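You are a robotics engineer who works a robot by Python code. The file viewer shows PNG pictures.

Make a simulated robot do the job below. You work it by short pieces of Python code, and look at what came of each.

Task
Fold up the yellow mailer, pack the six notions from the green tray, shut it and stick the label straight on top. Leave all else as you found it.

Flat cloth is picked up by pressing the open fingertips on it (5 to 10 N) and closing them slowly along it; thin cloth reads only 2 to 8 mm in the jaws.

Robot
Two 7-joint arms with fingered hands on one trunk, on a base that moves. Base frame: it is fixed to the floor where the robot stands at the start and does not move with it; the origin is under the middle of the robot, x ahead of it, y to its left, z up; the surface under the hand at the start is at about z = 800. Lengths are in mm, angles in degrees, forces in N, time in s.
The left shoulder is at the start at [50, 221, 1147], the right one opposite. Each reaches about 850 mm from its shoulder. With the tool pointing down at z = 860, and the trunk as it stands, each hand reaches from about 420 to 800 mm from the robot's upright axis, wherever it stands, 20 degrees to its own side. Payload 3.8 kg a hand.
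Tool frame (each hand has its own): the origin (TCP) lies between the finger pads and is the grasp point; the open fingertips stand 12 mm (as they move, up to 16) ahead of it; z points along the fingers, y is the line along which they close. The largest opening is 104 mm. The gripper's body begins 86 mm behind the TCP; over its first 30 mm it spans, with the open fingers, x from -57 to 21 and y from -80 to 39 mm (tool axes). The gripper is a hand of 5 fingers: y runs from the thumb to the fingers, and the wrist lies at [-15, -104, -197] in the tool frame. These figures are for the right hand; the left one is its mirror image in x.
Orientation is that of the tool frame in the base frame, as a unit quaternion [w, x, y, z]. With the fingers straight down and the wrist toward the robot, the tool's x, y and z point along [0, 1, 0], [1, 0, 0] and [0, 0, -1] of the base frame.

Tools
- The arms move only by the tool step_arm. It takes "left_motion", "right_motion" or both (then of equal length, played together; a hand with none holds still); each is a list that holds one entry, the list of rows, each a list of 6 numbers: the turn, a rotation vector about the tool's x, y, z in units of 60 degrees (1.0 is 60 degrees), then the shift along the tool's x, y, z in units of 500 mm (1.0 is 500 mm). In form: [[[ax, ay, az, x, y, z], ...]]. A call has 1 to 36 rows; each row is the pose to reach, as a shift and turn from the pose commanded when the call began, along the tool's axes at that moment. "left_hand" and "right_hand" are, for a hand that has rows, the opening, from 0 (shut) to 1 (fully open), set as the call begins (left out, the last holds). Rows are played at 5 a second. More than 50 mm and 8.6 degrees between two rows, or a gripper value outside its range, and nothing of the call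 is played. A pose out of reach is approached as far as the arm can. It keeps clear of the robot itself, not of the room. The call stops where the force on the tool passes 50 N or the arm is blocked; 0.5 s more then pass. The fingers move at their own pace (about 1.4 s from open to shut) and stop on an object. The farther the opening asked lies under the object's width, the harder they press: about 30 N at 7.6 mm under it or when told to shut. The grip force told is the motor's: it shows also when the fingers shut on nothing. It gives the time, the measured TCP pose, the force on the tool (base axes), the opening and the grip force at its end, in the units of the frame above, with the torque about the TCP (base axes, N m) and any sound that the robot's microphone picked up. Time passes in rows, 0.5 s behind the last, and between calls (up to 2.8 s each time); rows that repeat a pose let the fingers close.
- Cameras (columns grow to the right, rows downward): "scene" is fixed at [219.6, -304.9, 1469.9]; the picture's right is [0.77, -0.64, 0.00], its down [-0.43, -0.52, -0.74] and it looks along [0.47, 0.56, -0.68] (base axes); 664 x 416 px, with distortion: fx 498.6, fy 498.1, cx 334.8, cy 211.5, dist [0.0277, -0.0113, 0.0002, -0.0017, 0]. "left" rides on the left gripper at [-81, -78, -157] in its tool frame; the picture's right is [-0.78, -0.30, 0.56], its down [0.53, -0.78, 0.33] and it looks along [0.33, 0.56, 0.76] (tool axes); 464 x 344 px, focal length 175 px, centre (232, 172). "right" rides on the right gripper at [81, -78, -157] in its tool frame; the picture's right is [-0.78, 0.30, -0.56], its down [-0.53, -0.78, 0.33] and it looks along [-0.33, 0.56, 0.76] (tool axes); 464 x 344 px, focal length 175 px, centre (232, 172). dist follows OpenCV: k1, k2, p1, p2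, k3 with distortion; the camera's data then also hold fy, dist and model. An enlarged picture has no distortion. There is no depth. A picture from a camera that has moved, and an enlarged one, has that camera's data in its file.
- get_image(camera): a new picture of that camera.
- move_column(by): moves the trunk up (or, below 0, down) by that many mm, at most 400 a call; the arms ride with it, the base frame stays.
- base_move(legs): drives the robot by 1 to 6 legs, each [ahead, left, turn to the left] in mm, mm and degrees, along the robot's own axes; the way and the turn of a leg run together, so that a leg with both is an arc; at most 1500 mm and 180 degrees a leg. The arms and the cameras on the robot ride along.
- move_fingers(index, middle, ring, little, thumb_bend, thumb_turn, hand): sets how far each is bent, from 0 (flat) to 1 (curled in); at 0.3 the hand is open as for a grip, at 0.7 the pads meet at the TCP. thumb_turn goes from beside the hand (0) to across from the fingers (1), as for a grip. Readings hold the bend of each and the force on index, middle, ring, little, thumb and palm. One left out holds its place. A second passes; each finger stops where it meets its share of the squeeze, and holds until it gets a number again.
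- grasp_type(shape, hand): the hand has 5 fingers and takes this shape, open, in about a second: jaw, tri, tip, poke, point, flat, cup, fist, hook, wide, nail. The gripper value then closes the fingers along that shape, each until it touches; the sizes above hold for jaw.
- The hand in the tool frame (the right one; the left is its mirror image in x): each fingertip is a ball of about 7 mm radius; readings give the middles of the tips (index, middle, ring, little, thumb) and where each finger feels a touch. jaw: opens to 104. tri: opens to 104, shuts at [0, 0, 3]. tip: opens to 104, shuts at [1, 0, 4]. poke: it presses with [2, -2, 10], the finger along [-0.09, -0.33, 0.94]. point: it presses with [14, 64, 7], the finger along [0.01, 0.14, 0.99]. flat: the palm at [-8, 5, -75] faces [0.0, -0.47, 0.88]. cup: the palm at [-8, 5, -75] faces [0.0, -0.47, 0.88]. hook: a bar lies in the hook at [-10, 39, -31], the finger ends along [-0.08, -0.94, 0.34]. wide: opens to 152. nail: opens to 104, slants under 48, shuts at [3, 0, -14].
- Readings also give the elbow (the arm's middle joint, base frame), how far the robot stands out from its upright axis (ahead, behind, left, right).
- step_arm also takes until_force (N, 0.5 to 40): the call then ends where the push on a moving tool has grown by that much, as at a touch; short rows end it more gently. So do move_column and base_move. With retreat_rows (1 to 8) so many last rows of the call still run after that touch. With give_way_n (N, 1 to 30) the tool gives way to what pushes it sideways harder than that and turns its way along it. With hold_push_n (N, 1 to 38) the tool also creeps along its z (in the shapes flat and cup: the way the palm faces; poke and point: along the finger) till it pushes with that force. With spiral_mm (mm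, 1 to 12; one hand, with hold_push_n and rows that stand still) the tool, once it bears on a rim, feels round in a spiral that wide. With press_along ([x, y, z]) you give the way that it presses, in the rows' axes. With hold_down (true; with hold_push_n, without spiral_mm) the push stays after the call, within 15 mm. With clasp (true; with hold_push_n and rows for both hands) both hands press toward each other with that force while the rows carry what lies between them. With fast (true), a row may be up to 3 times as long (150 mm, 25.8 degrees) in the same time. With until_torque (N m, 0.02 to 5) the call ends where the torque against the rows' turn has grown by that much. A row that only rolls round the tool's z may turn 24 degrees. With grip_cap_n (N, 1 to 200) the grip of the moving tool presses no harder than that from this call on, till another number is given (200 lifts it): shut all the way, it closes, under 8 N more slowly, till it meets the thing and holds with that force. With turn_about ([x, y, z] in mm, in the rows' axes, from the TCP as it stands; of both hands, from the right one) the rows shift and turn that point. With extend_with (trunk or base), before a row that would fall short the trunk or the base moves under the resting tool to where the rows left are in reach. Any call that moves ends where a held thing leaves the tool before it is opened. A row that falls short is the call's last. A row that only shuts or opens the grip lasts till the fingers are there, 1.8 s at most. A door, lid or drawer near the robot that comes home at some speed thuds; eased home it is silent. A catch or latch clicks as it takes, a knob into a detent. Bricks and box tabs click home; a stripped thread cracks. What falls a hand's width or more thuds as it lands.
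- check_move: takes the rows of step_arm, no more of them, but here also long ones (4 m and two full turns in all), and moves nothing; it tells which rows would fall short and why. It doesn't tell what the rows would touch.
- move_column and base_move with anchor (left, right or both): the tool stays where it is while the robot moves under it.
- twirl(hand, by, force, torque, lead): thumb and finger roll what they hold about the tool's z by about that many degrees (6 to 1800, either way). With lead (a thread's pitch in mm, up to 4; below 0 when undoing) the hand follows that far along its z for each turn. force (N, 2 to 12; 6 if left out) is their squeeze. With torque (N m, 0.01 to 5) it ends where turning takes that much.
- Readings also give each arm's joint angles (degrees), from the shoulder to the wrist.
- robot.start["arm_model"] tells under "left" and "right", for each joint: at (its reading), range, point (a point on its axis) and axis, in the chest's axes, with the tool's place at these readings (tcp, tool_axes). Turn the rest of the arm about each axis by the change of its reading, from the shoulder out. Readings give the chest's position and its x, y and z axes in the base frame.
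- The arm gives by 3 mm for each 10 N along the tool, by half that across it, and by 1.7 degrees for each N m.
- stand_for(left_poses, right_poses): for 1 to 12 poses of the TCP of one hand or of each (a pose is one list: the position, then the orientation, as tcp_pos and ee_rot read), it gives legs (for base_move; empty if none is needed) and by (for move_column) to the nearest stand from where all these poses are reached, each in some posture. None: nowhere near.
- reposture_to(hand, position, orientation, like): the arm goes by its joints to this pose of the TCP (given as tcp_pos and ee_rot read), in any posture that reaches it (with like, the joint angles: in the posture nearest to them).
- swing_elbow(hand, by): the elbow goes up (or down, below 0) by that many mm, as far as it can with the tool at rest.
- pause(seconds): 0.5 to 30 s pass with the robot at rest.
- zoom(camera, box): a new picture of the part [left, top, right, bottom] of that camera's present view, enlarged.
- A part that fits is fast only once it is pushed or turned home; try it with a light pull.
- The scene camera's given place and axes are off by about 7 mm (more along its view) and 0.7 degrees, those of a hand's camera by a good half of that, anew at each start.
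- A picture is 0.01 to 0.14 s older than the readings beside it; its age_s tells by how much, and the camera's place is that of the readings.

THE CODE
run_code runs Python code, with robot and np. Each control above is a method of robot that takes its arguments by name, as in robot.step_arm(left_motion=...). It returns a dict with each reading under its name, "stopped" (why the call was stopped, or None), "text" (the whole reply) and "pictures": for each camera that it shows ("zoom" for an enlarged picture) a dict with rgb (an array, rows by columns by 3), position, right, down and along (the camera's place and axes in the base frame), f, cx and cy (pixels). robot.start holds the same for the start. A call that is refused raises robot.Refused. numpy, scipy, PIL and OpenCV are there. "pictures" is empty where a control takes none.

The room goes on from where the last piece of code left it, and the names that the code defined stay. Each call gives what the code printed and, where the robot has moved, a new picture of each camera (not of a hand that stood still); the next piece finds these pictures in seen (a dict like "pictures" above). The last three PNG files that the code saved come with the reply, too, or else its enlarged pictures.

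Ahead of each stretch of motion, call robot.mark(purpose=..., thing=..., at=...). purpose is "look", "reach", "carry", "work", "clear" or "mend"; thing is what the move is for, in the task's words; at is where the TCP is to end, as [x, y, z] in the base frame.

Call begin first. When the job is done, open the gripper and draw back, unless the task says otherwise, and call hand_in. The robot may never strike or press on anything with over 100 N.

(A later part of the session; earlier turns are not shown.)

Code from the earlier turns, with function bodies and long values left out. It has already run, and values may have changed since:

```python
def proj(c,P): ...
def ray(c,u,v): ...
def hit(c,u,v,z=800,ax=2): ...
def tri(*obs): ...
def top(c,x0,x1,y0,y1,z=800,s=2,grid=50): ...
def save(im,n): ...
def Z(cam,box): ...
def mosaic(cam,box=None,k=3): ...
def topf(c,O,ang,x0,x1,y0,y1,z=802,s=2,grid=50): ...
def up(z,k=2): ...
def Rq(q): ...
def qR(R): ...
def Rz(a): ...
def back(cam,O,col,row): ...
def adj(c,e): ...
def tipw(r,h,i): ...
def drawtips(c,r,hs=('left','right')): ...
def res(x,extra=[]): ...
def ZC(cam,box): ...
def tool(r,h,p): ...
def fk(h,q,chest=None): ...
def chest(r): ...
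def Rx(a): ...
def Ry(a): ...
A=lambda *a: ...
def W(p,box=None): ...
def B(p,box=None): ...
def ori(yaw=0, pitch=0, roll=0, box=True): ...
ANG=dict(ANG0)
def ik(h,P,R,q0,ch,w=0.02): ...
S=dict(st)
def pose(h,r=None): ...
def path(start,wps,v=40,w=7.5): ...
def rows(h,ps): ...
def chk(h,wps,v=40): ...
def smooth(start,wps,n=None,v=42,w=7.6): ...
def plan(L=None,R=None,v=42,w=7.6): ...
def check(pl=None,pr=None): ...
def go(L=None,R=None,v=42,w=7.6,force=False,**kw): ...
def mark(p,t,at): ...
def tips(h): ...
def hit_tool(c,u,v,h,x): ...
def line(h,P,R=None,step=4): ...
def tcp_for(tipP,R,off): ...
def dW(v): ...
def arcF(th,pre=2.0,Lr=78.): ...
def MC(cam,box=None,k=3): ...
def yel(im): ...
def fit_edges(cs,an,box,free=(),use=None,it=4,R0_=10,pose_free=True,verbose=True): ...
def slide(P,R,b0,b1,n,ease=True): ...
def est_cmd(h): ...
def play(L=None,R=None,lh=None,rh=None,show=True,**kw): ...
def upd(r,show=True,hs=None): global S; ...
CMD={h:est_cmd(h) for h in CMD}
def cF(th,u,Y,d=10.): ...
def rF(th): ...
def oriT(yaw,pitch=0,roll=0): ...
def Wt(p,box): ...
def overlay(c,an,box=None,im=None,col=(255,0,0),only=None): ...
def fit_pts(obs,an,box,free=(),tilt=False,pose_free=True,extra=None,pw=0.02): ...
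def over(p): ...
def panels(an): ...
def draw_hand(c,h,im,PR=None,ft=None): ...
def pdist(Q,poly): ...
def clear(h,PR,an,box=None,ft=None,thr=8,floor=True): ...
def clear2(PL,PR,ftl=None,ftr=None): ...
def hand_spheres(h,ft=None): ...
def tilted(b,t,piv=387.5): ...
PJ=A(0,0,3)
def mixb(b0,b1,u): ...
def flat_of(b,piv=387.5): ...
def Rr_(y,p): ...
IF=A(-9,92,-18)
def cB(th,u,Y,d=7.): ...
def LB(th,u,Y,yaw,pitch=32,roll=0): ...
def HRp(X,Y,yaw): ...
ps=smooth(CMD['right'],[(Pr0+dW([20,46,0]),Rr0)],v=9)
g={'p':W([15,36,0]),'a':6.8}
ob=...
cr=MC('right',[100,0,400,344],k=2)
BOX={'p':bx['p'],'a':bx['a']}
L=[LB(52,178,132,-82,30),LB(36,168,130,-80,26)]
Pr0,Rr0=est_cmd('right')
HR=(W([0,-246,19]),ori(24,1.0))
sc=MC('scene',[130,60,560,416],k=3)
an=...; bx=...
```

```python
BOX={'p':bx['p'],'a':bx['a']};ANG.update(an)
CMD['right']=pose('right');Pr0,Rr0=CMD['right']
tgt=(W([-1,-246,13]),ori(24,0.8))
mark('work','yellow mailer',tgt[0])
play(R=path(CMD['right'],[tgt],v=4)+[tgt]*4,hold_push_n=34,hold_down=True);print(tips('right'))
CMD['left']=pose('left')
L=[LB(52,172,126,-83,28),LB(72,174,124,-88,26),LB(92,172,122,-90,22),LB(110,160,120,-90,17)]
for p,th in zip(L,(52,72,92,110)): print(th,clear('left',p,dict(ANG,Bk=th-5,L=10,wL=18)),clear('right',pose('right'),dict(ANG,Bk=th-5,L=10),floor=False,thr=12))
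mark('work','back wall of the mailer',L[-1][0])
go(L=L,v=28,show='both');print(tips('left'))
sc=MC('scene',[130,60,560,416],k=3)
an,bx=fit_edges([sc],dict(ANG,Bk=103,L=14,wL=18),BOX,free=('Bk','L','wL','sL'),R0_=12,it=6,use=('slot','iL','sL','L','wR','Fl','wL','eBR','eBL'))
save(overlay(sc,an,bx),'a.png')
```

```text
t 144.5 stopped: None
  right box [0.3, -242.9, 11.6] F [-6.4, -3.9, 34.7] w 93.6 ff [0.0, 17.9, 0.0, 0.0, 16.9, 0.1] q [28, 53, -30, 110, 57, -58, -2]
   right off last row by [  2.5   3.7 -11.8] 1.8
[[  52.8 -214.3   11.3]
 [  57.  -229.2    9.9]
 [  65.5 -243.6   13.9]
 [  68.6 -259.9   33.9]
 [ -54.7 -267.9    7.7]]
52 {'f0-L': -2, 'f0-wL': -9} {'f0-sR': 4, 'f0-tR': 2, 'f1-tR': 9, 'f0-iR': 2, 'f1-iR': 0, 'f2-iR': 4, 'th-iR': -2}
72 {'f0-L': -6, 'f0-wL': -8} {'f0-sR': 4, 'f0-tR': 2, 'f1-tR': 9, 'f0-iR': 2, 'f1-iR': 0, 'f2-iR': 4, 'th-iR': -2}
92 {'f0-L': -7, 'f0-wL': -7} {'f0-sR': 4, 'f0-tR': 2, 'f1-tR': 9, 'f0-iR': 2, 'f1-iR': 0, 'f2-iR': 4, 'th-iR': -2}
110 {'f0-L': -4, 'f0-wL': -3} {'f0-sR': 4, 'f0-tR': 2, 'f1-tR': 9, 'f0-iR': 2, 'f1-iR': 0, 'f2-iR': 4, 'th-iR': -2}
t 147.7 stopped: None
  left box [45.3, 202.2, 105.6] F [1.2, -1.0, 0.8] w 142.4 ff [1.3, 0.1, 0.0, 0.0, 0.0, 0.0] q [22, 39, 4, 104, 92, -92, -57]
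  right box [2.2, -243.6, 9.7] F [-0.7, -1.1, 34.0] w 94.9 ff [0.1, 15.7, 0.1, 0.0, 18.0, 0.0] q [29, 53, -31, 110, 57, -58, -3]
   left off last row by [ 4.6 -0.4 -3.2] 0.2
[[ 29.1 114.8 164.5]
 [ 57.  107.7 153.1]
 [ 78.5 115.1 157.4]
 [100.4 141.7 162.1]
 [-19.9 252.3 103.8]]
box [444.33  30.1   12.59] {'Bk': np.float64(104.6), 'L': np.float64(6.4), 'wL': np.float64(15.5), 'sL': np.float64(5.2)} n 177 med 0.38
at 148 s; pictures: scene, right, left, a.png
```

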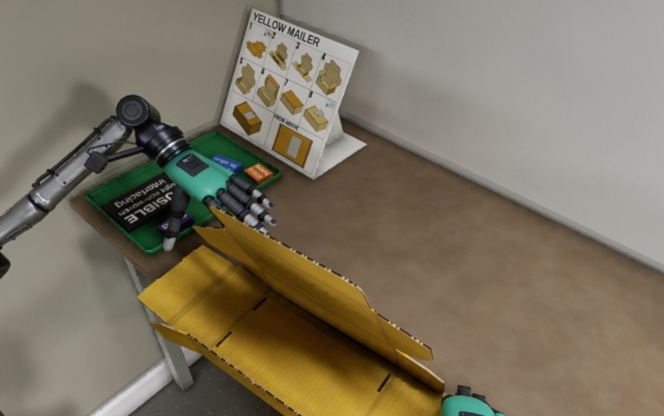

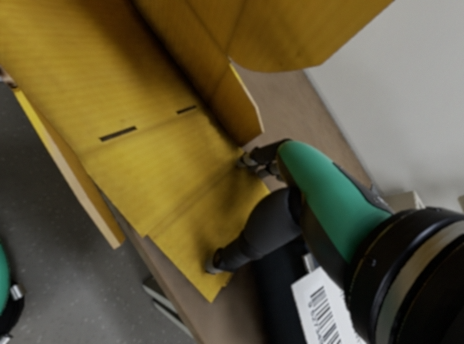

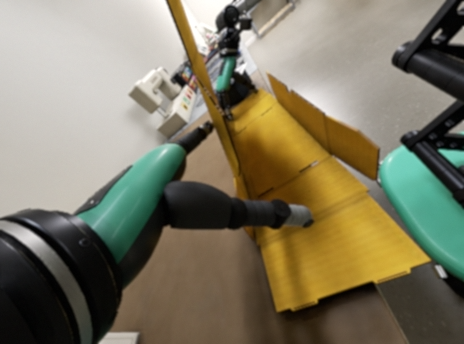

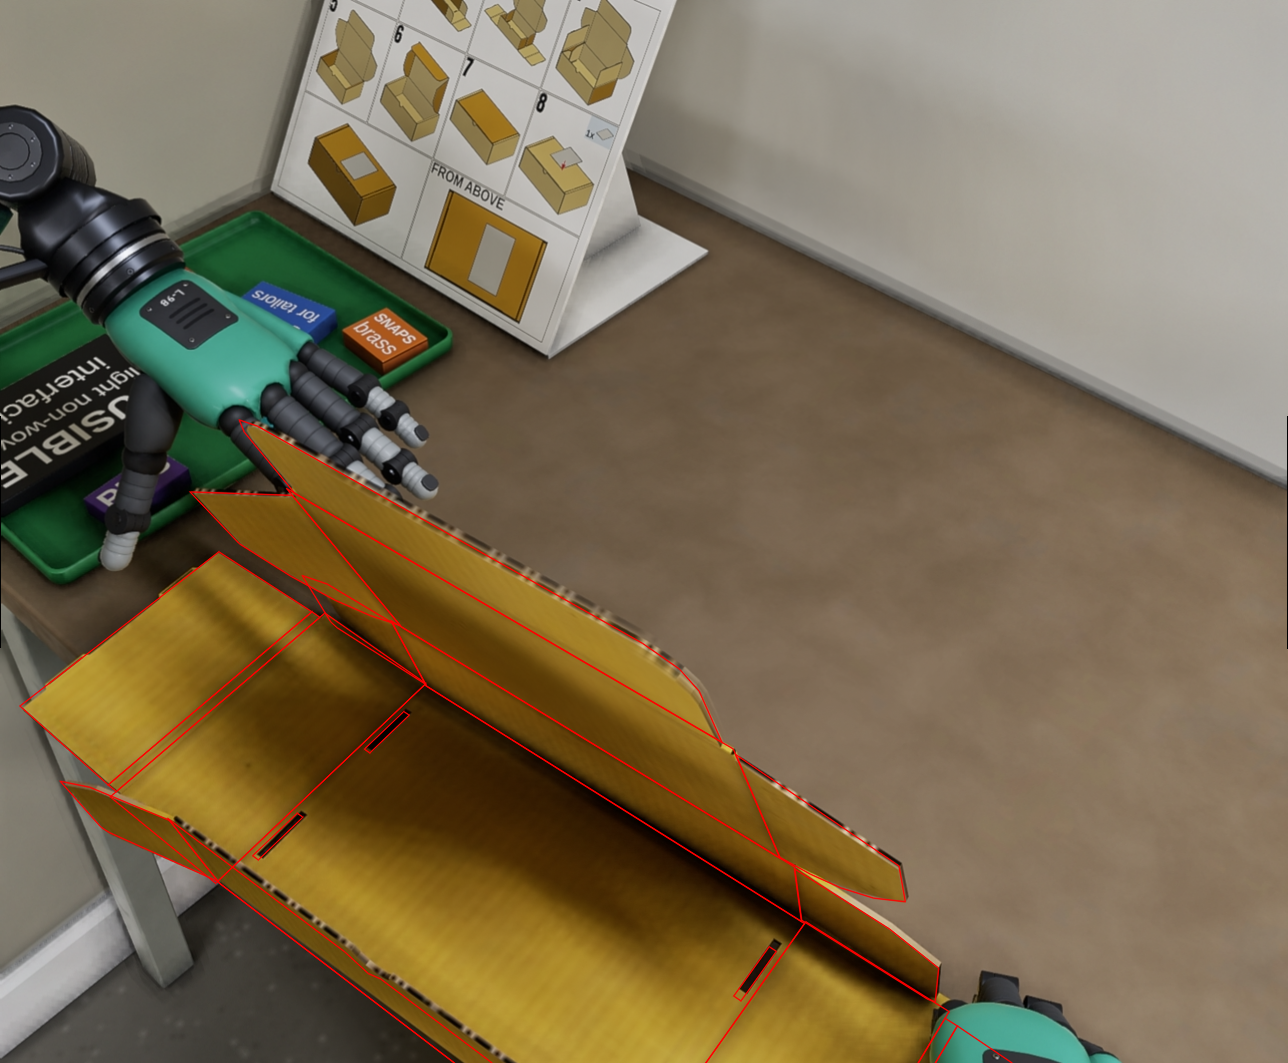

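```python
BOX={'p':A(448,32,801.7),'a':12.6};ANG.update(sL=5,wL=16)
CMD['left']=pose('left')
L=[LB(122,148,116,-90,13),LB(134,134,114,-90,9),LB(144,126,112,-90,6)]
for p,th in zip(L,(122,134,144)): print(th,clear('left',p,dict(ANG,Bk=th-5,L=8,wL=14)),{k:v for k,v in clear('right',pose('right'),dict(ANG,Bk=th-5,L=10),floor=False,thr=12).items() if not k.endswith(('sR','tR','iR'))})
mark('work','back wall of the mailer',L[-1][0])
go(L=L,v=18,show='both');print(tips('left'))
sc=MC('scene',[90,150,500,416],k=3)
an,bx=fit_edges([sc],dict(ANG,Bk=137,L=10,wL=14),BOX,free=('Bk','L','wL','sL'),R0_=12,it=6,use=('iL','L','wR','Fl','wL','eBR'))
save(overlay(sc,an,bx),'a.png')
cl=MC('left',[130,0,464,344],k=2);save(overlay(cl,an,bx),'b.png')
```

```text
122 {'f0-L': -4, 'f0-wL': 0} {'f0-eBR': 9}
134 {'f0-L': -1, 'f0-wL': 4} {'f0-eBR': 7}
144 {'f0-L': 0, 'f1-L': 5, 'f0-wL': 7} {'f0-eBR': 6}
t 149.6 stopped: None
  left box [-10.2, 202.1, 53.1] F [1.5, 1.1, 0.3] w 144.9 ff [1.2, 0.1, 0.0, 0.0, 0.1, 0.0] q [8, 42, 4, 117, 83, -89, -54]
  right box [6.2, -242.9, 9.0] F [2.0, 0.5, 32.8] w 94.9 ff [0.1, 18.2, 0.0, 0.1, 14.8, 0.1] q [29, 53, -30, 110, 57, -58, -3]
[[-12.4 108.   91.9]
 [  2.1 100.7  81.6]
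 [ 22.8 107.   88.2]
 [ 44.8 132.2  97.7]
 [-75.3 251.8  60.5]]
box [449.54  20.96  14.32] {'Bk': np.float64(135.4), 'L': np.float64(-0.0), 'wL': np.float64(20.1), 'sL': np.float64(11.5)} n 60 med 0.25
at 152 s; pictures: scene, left, a.png, b.png
```

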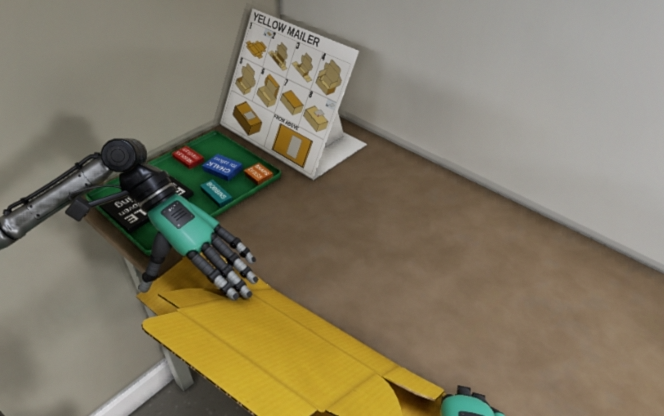

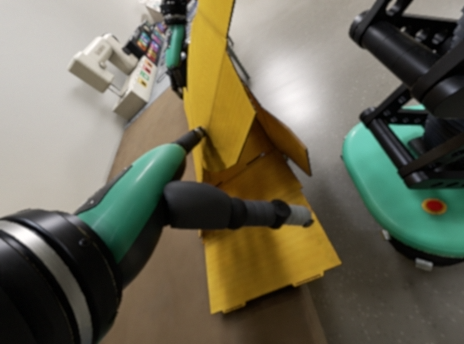

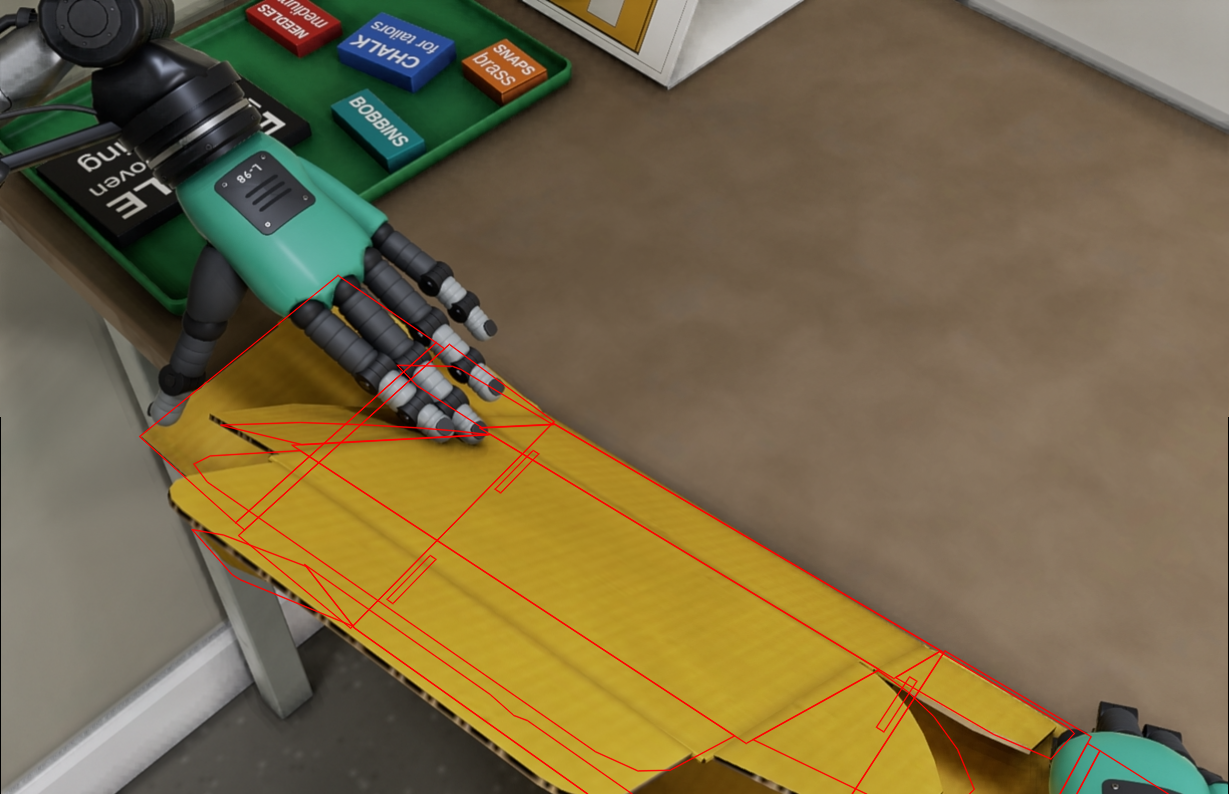

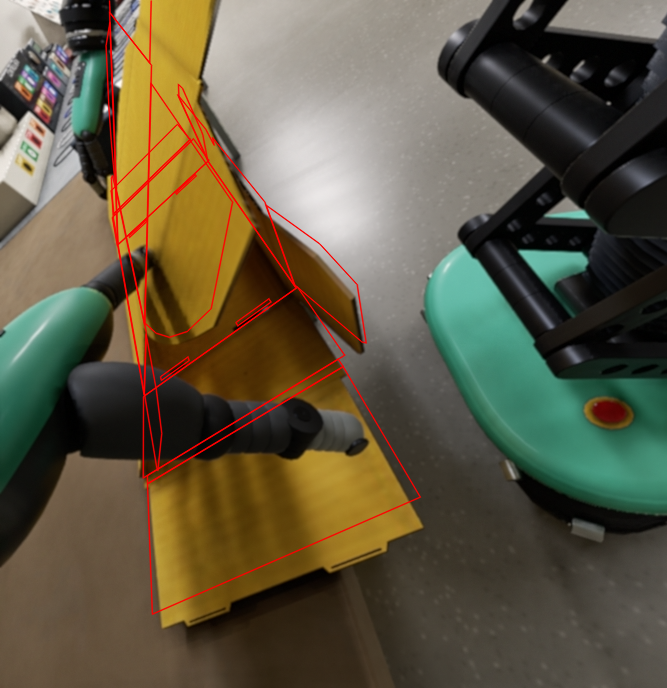

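```python
ob=[(sc,*t) for t in[('L',1,272,458),('L',2,700,762),('wL',5,210,418),('eBR',3,1030,752),('eBR',5,876,672)]]+[(cl,*t) for t in[('iL',1,162,628),('iL',2,423,528),('wL',5,252,228),('wL',4,216,326),('eFL',2,362,353)]]
an,bx=fit_pts(ob,dict(ANG,Bk=137,L=8),BOX,free=('Bk','L','wL','sL','eBR','F'))
save(overlay(sc,an,bx),'a.png');save(overlay(cl,an,bx),'b.png');print(S['clock'])
```

```text
[447.2  28.2 801.7  13.2   0.   -0. ] {'Bk': 135.1, 'L': 4.9, 'wL': 17.8, 'sL': 7.7, 'eBR': -1.7, 'F': 103.8} res [1.1 2.8 2.8 2.1 1.4 2.4 2.8 1.9 0.7 1.4]
149.6
at 152 s; pictures: a.png, b.png
```

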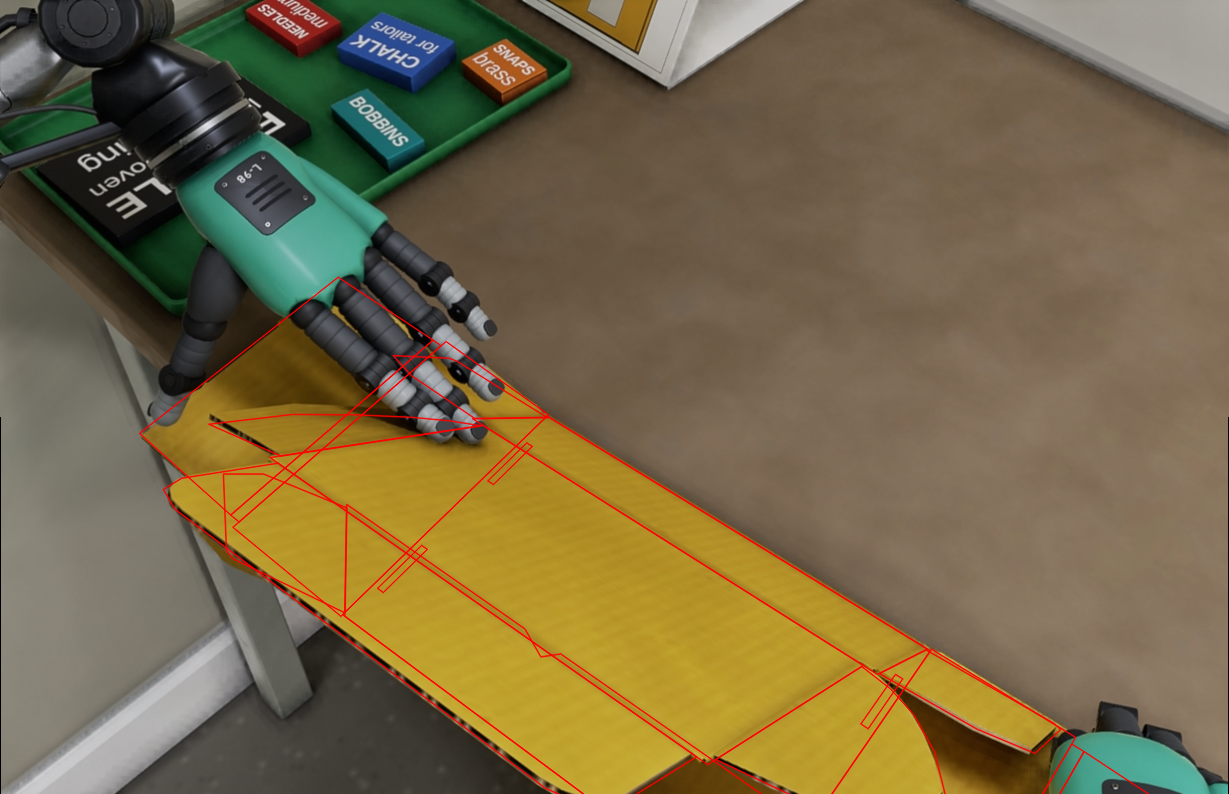

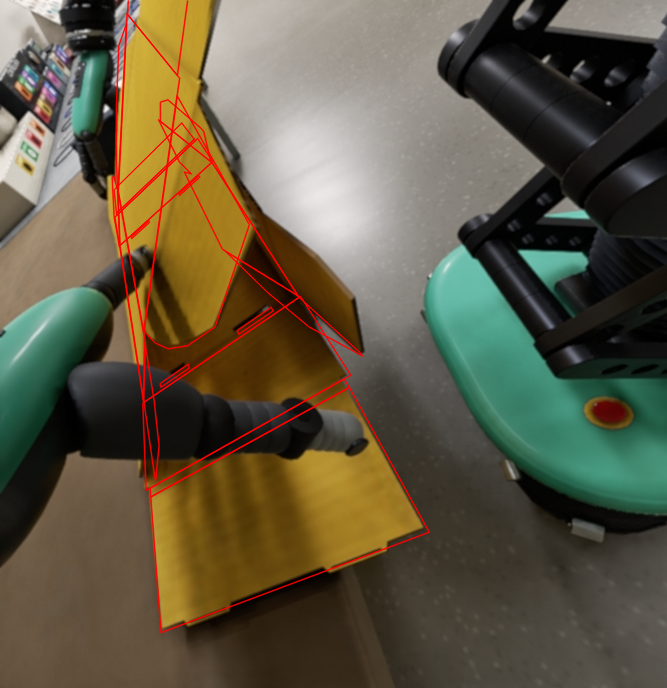

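```python
BOX={'p':A(447.5,29.5,801.7),'a':13.0}
mark('work','back wall of the mailer',LB(155,118,110,-90,5)[0])
go(L=[LB(155,118,110,-90,5)],v=7,show='both');print(tips('left'))
upd(robot.pause(seconds=6),hs=['left'])
sc=MC('scene',[90,150,500,416],k=3);save(overlay(sc,dict(ANG,Bk=143,L=10,wL=18)),'a.png')
```

```text
t 153.2 stopped: None
  left box [-15.2, 198.6, 35.3] F [0.3, 0.3, 7.0] w 141.5 ff [5.1, 1.6, 0.0, 0.0, 0.0, 0.1] q [5, 41, 4, 118, 81, -86, -55]
  right box [5.2, -240.4, 9.0] F [2.6, 0.4, 32.1] w 95.0 ff [0.1, 16.5, 0.0, 0.0, 16.0, 0.1] q [29, 53, -30, 110, 57, -58, -3]
   left off last row by [ 0.  -1.6  2.9] 0.3
[[-20.2 106.3  71.2]
 [ -2.1  96.4  64.6]
 [ 17.8 103.4  70.1]
 [ 39.7 128.6  79.7]
 [-80.4 248.2  42.7]]
t 159.2 stopped: None
  left box [-16.7, 198.2, 34.1] F [1.5, -0.2, 3.8] w 142.3 ff [3.8, 0.5, 0.0, 0.0, 0.0, 0.0] q [5, 41, 3, 118, 80, -87, -54]
at 159 s; pictures: scene, left, a.png
```

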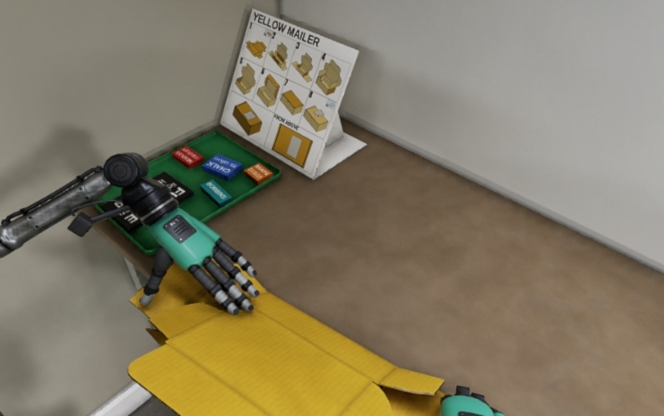

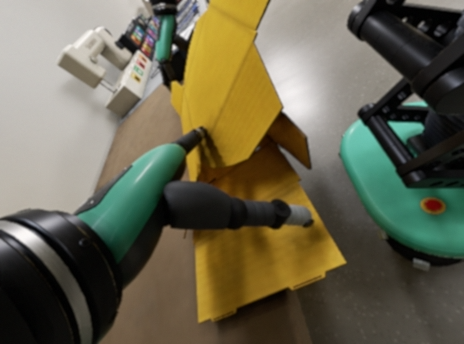

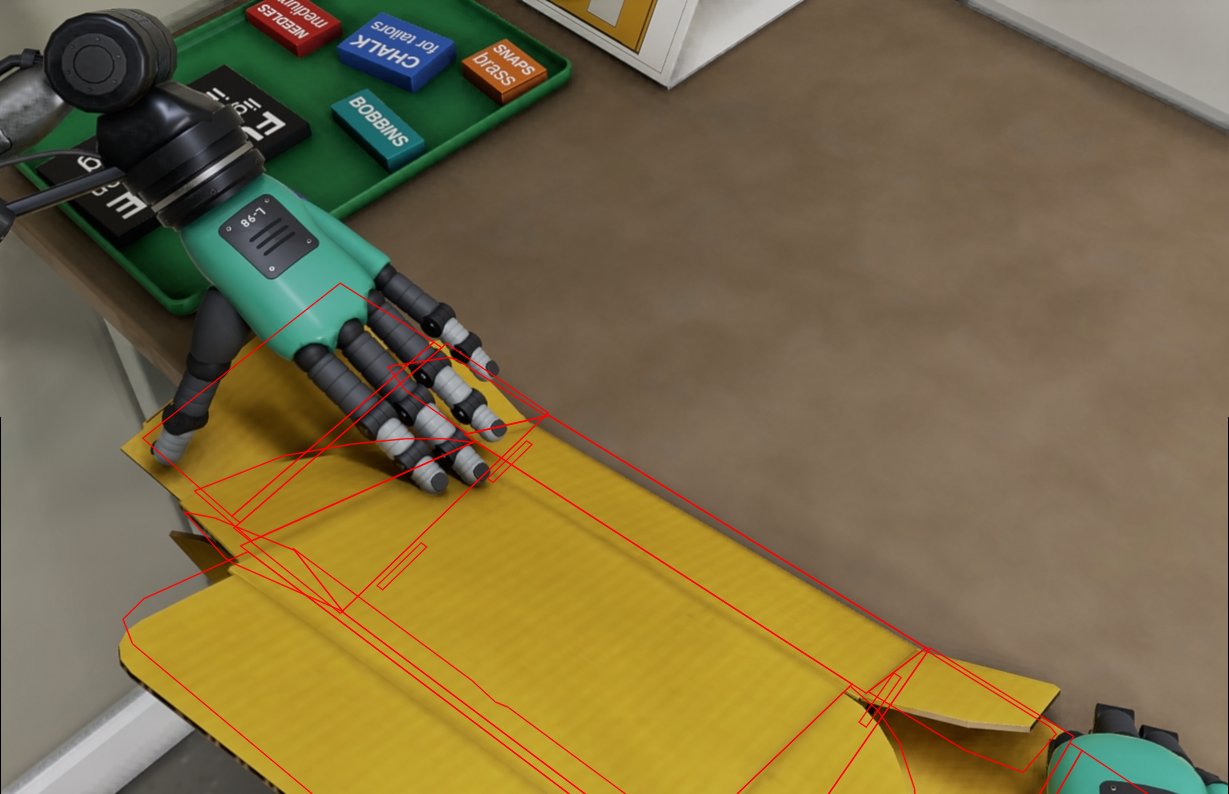

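```python
BOX={'p':A(441,30,801.7),'a':15.0}
L=[LB(135,130,122,-90,8),LB(110,140,128,-90,12),LB(85,145,134,-88,16),LB(66,145,138,-86,18)]
mark('clear','back wall of the mailer',L[-1][0])
go(L=L,v=30,show='both');print(tips('left'))
sc=MC('scene',[90,60,560,416],k=3)
an,bx=fit_edges([sc],dict(ANG,Bk=74,L=8,wL=16,eBL=-10,eBR=-12),BOX,free=('Bk','L','wL','sL','eBL','eBR'),R0_=14,it=7,use=('slot','iL','sL','L','wR','Fl','wL','eBR','eBL'))
save(overlay(sc,an,bx),'a.png')
```

```text
t 161.4 stopped: None
  left box [148.3, 220.0, 83.3] F [0.2, 0.4, 0.3] w 139.1 ff [0.0, 0.0, 0.0, 0.0, 0.0, 0.0] q [34, 38, -1, 83, 88, -90, -65]
  right box [1.1, -242.4, 10.1] F [-2.2, -0.5, 33.8] w 94.2 ff [0.0, 18.3, 0.1, 0.1, 15.5, 0.0] q [29, 53, -30, 110, 58, -58, -4]
[[142.4 135.8 136.5]
 [165.5 127.  130.9]
 [186.6 135.4 135.7]
 [206.9 163.2 140.2]
 [ 80.2 266.2  81.3]]
box [440.7   27.94  14.65] {'Bk': np.float64(80.9), 'L': np.float64(3.2), 'wL': np.float64(14.4), 'sL': np.float64(5.5), 'eBL': np.float64(-3.3), 'eBR': np.float64(-2.6)} n 218 med 0.39
at 162 s; pictures: scene, left, a.png
```

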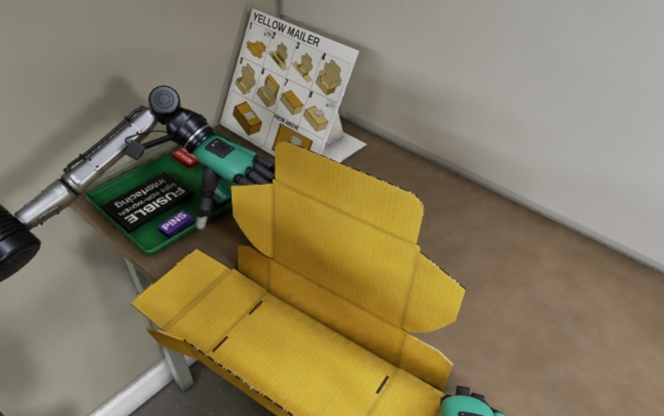

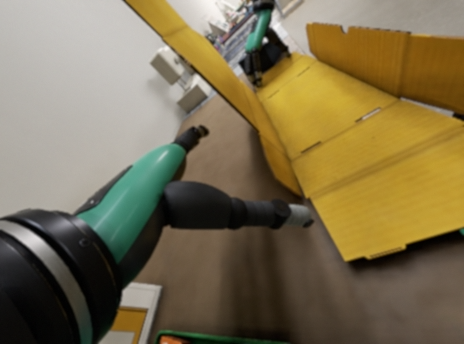

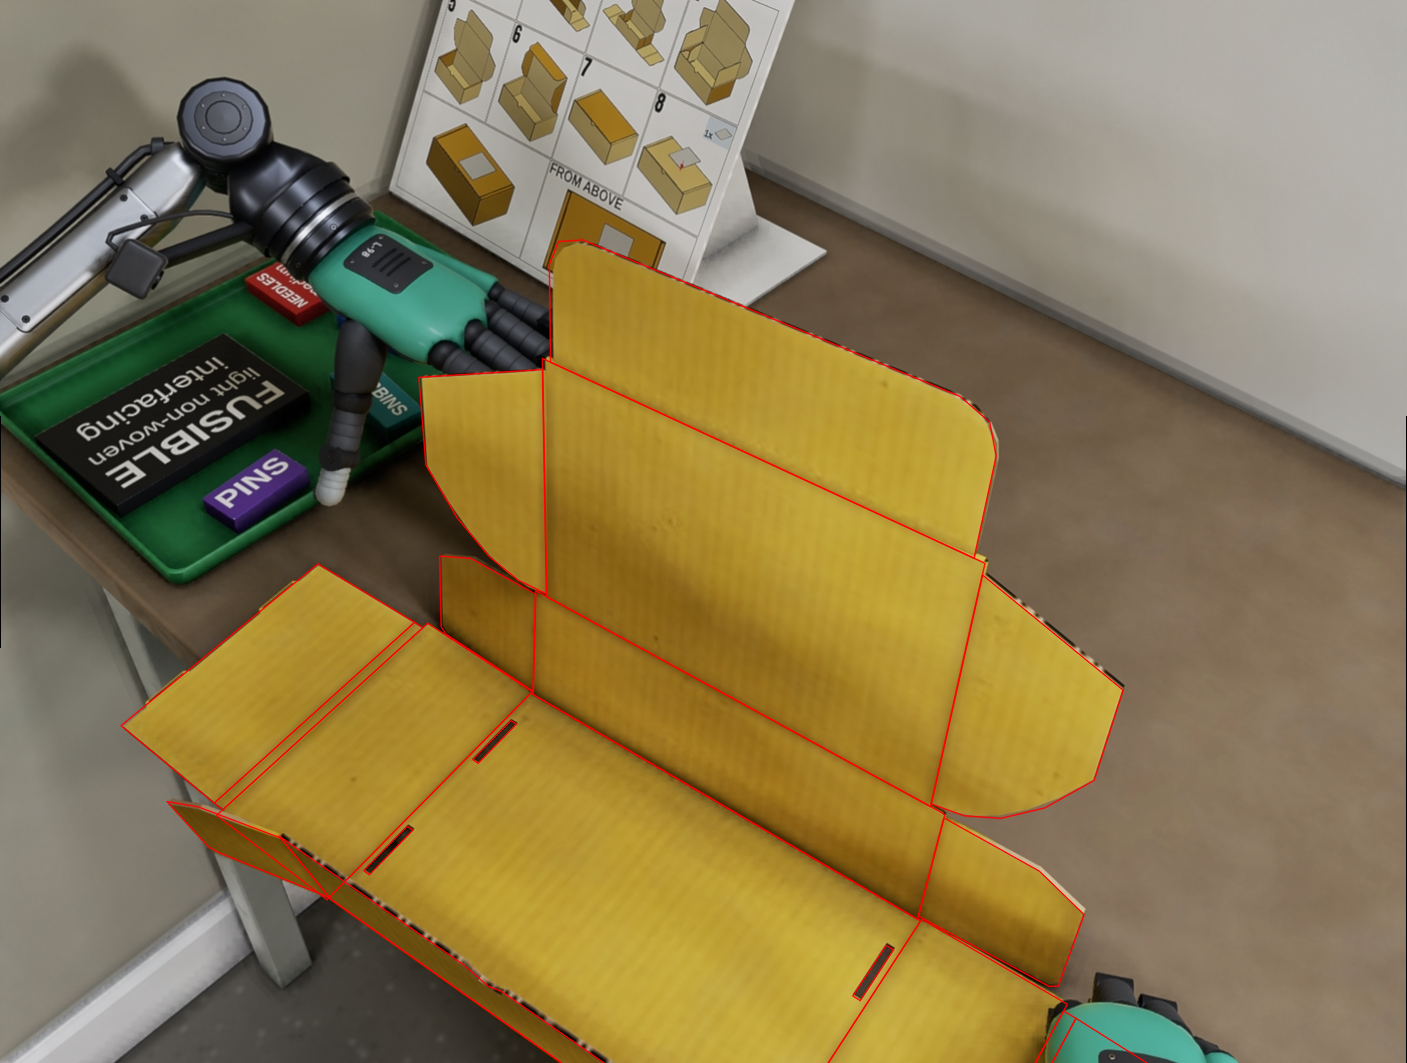

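```python
BOX={'p':bx['p'],'a':bx['a']};ANG.update(an)
cl=MC('left',[180,0,464,280],k=2)
an,_=fit_edges([sc,cl],ANG,BOX,free=('F','eFL'),R0_=8,use=('F','eFL'),pose_free=False);ANG.update(an)
CMD['right']=est_cmd('right');CMD['left']=pose('left');Pr0,Rr0=CMD['right'];Pl0,Rl0=CMD['left']
f=np.radians(ANG['F']);PW=A(-80-58*np.cos(f)-1,-32,58*np.sin(f))
Rr=ori(4,14);Pg=tcp_for(W(PW),Rr,PJ)
R=[(Pr0+A(0,0,60),Rr0),(W([-45,-190,118]),ori(20,8)),(W([-90,-70,118]),ori(8,13)),(Pg+A(0,0,48),Rr),(Pg,Rr)]
L=[(Pl0+dW([5,75,0]),Rl0),(tcp_for(W([150,265,110]),ori(-85,12),IF),ori(-85,12))]
pl,pr=plan(L,R);print(len(pr),check(pl,pr))
for p in pr: print(clear('right',p,ANG),end='')
```

```text
box [440.7   27.94  14.65] {'F': np.float64(78.7), 'eFL': np.float64(-11.4)} n 116 med 0.51
10 right hand would fall short: row 6, 7, 8, 9, 10 (row 6: joint 4 at its end (1 is at the shoulder); short by 5.0 mm and 0.0 degrees; another posture of the arm reaches the last pose; with extend_with the robot looks for a place from which the rows are in reach)
{}{}{}{}{}{}{}{}{}{}
at 164 s; pictures: scene, 594_zoom.png, 595_zoom.png, 596_zoom.png
```

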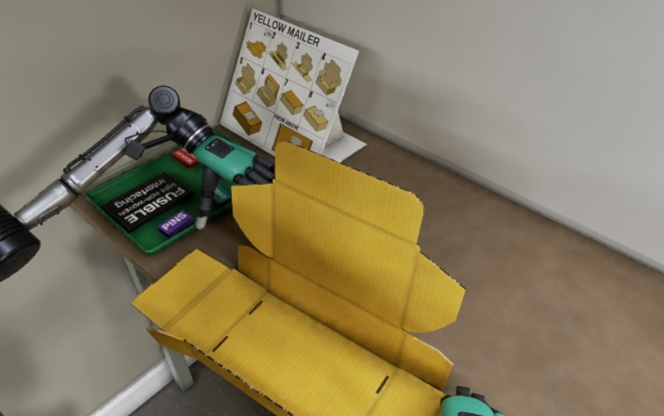

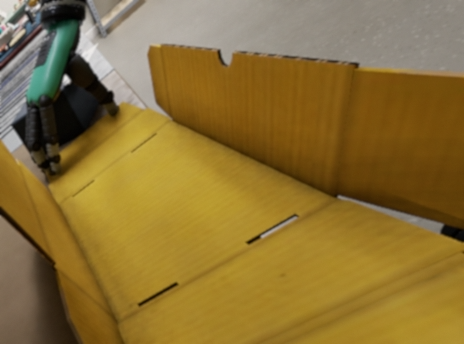

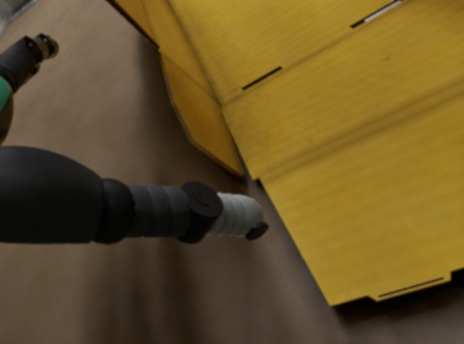

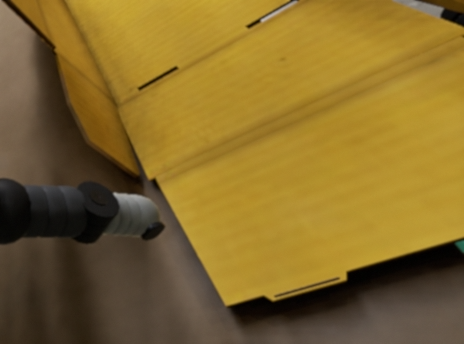

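```python
R=[(Pr0+A(0,0,60),Rr0),(W([-25,-130,125]),ori(10,12))]
L=[(Pl0+dW([5,75,0]),Rl0),(tcp_for(W([205,262,120]),ori(-80,12),IF),ori(-80,12))]
pl,pr=plan(L,R)
for p,q in zip(pl,pr): print(clear('left',p,ANG),clear('right',q,ANG),end='')
mark('reach','front wall of the mailer',Pg)
go(L,R)
upd(robot.base_move(legs=[[-60,15,3]]));CMD={h:pose(h) for h in CMD};print(S['robot x, y, heading'],S['chest position'])
sc=MC('scene',[90,60,560,416],k=3)
an,bx=fit_edges([sc],ANG,BOX,free=('Bk','L','wL','sL','eBL','eBR','F'),R0_=6,it=5)
im=overlay(sc,an,bx);draw_hand(sc,'left',im);draw_hand(sc,'right',im);save(im,'a.png')
```

```text
{} {}{} {}{} {}{} {}{} {}{} {}t 167.0 stopped: None
  left box [195.7, 348.2, 80.9] F [0.7, 0.2, 0.6] w 139.1 ff [0.0, 0.1, 0.0, 0.0, 0.1, 0.0] q [44, 45, -1, 62, 86, -95, -75]
  right box [-26.6, -132.0, 112.8] F [-0.2, -0.0, 0.4] w 101.7 ff [0.0, 0.0, 0.0, 0.2, 0.0, 0.0] q [30, 48, -32, 136, 34, -74, 33]
   left off last row by [-3.2 -0.3 -2.4] 0.3
   right off last row by [ -1.6  -2.  -12.2] 1.7
t 168.5 stopped: None
  left box [128.2, 408.5, 80.4] F [0.1, 0.1, 0.3] w 139.1 ff [0.0, 0.0, 0.1, 0.0, 0.0, 0.0] q [44, 45, -1, 62, 86, -95, -76]
  right box [-70.1, -83.6, 111.8] F [-0.4, -0.3, -0.5] w 101.7 ff [0.1, 0.0, 0.1, 0.1, 0.0, 0.1] q [30, 48, -32, 136, 34, -74, 33]
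[-59.6, 14.5, 2.8] [-46.3, 14.4, 1152.3]
box [440.09  27.8   14.5 ] {'Bk': np.float64(80.3), 'L': np.float64(3.8), 'wL': np.float64(14.7), 'sL': np.float64(5.6), 'eBL': np.float64(-3.1), 'eBR': np.float64(-3.5), 'F': np.float64(79.1)} n 302 med 0.31
at 169 s; pictures: scene, right, left, a.png
```

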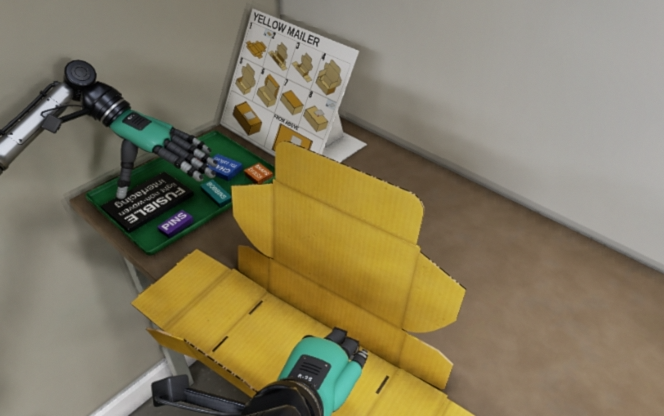

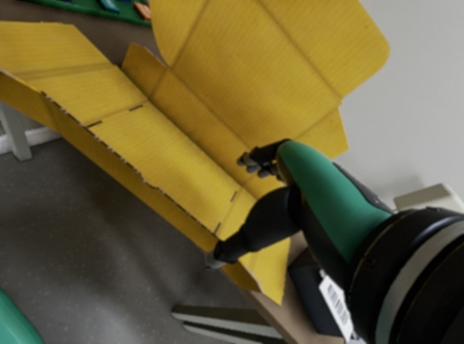

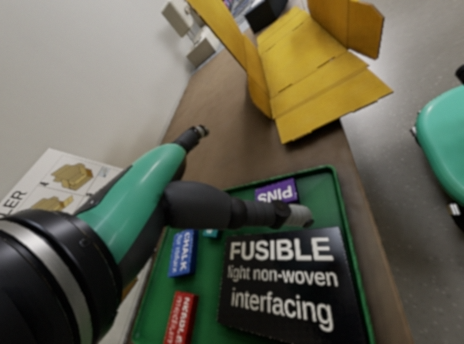

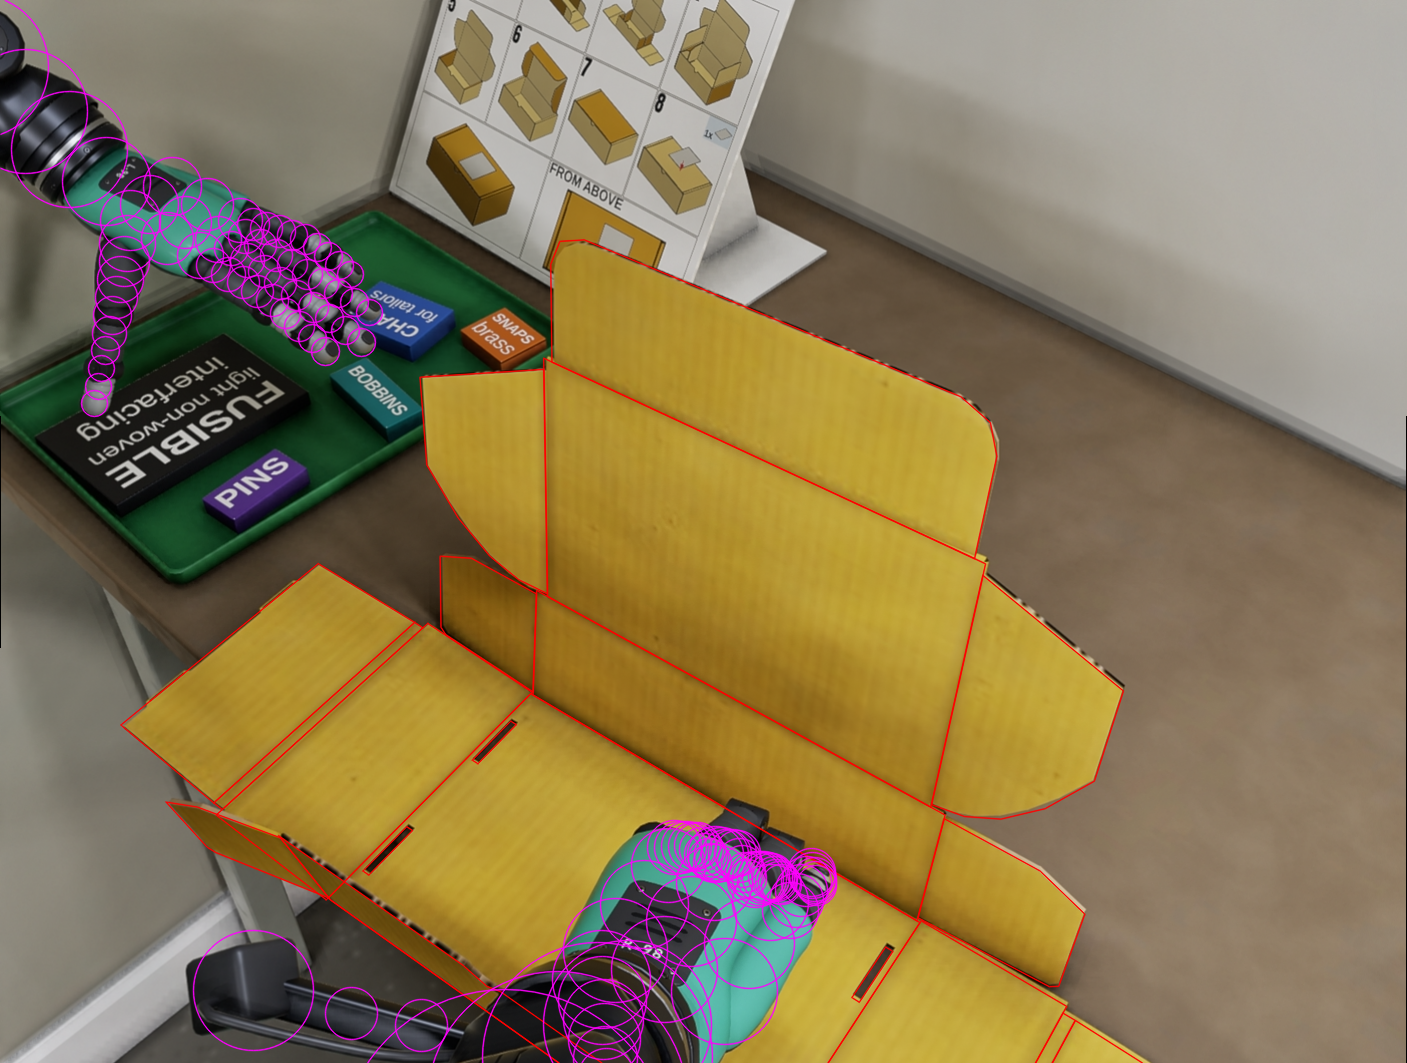

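```python
BOX={'p':bx['p'],'a':bx['a']};ANG.update(an)
f=np.radians(ANG['F']);PW=A(-80-52*np.cos(f)-1,-28,52*np.sin(f))
Rr=ori(2,11);Pg=tcp_for(W(PW),Rr,PJ)
mark('reach','front wall of the mailer',Pg)
go(R=[(Pg+dW([-2,-8,45]),Rr),(Pg,Rr)],rh=0.4,v=24)
play(R=[CMD['right']],rh=0,grip_cap_n=25)
BT={'p':A(484,66,801.7),'a':8.0}
ps=slide(*CMD['right'],BOX,BT,8)
mark('carry','yellow mailer',ps[-1][0])
play(R=ps)
sc=MC('scene',[90,60,560,416],k=3)
an,bx=fit_edges([sc],ANG,dict(BT,a=10),free=('Bk','F'),R0_=22,it=8,use=('slot','iL','sL','eBR','eBL'))
save(overlay(sc,an,bx),'a.png')
```

```text
t 170.0 stopped: None
  right box [-92.1, -26.8, 54.9] F [0.3, -0.1, -0.1] w 39.4 ff [0.1, 0.0, 0.0, 0.0, 0.0, 0.0] q [26, 38, -48, 137, 5, -82, 48]
t 171.9 stopped: None
  right box [-92.1, -26.5, 55.1] F [-0.4, 1.7, 0.3] w 0.0 ff [10.3, 2.0, 3.3, 0.2, 15.9, 0.0] q [26, 38, -48, 137, 5, -82, 48]
t 173.9 stopped: None
  right box [-42.6, 9.6, 55.9] F [-1.5, -0.9, 3.3] w 0.0 ff [16.4, 3.4, 2.5, 0.3, 22.6, 0.0] q [33, 23, -52, 124, -2, -88, 51]
box [483.57  59.41   2.77] {'Bk': np.float64(78.5), 'F': np.float64(79.1)} n 142 med 0.54
at 174 s; pictures: scene, right, a.png
```

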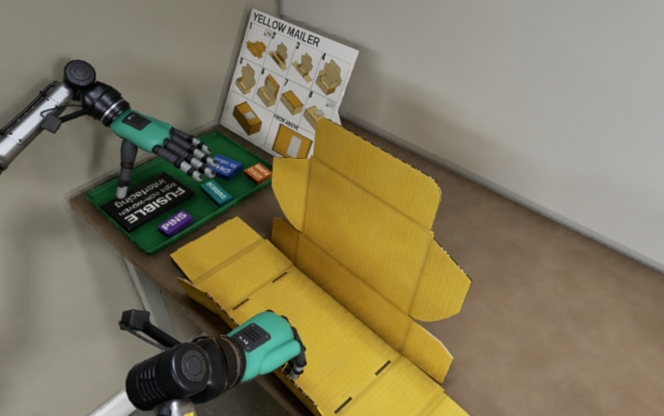

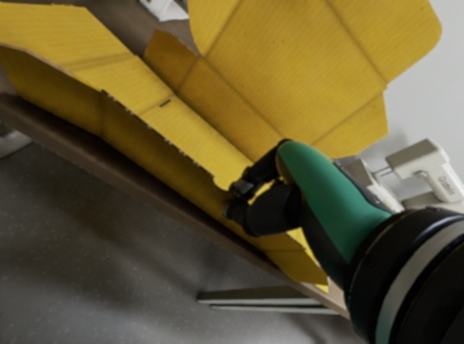

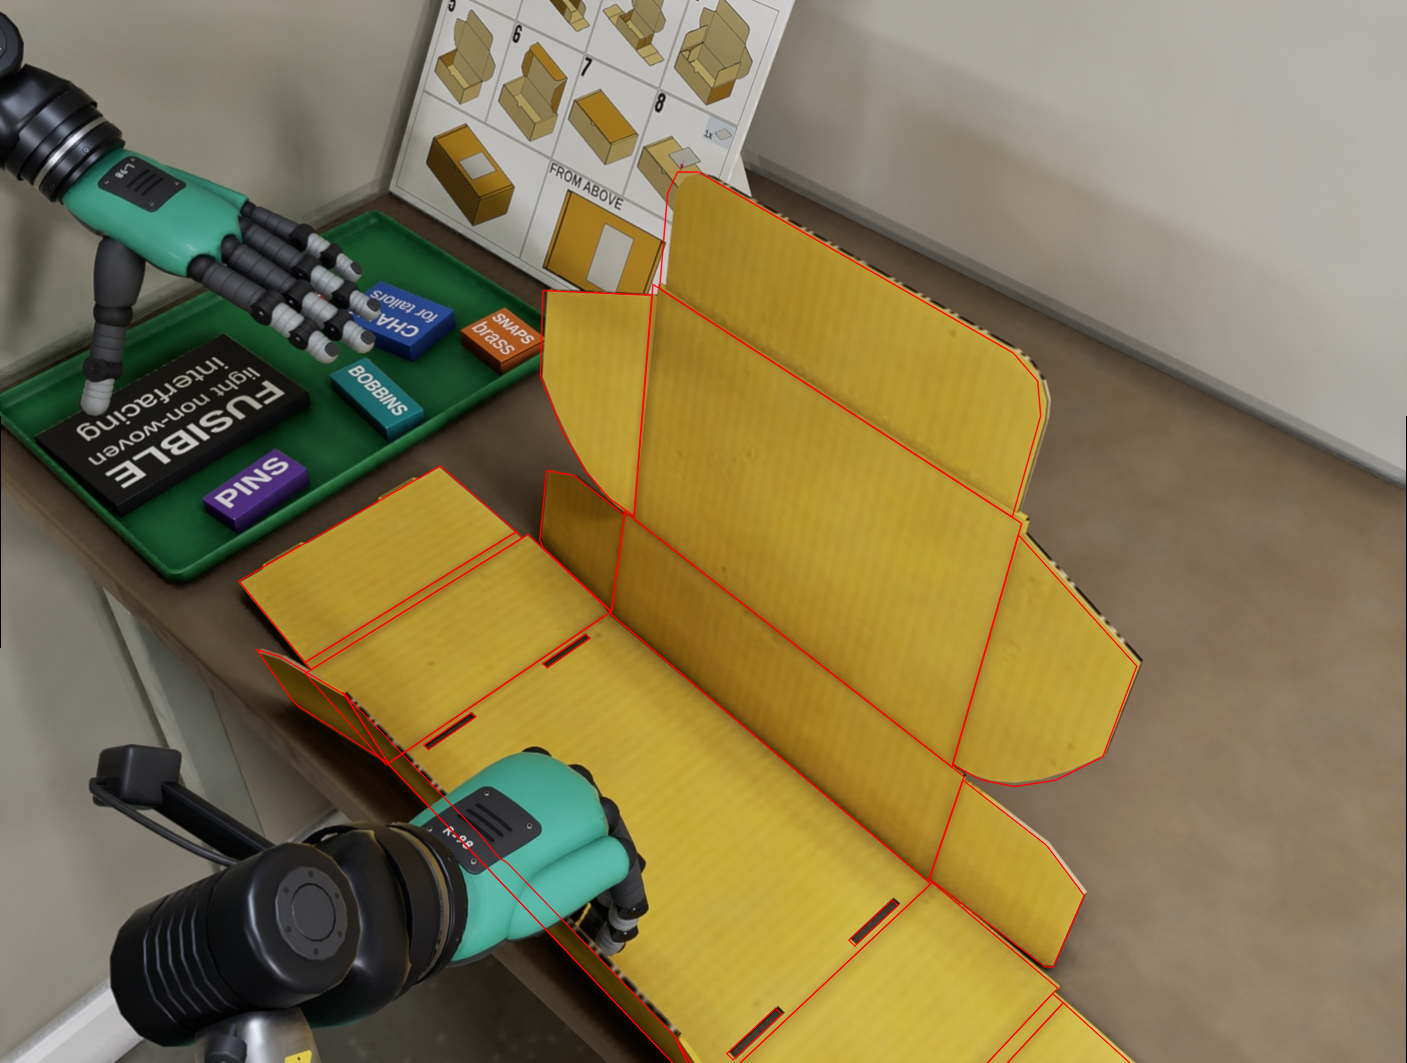

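```python
BOX={'p':bx['p'],'a':bx['a']};ANG.update(an)
print(BOX,ANG)
c=MC('scene',[90,60,560,416],k=3)
im=overlay(c,ANG,BOX)
save(im,'s.png')
```

```text
{'p': array([483.57012351,  59.41402364, 801.7       ]), 'a': np.float64(2.766478188684172)} {'F': np.float64(79.09488369834452), 'Bk': np.float64(78.54759083787206), 'L': np.float64(3.7655657718642286), 'Fl': 0, 'eFL': np.float64(-11.434544279669284), 'eFR': -11, 'eBL': np.float64(-3.062875722969332), 'eBR': np.float64(-3.5140409306791867), 'wL': np.float64(14.714691101991411), 'wR': 0, 'sL': np.float64(5.599025508207549), 'tL': 0, 'iL': 0, 'sR': 0, 'tR': 0, 'iR': 0}
at 174 s; pictures: s.png
```

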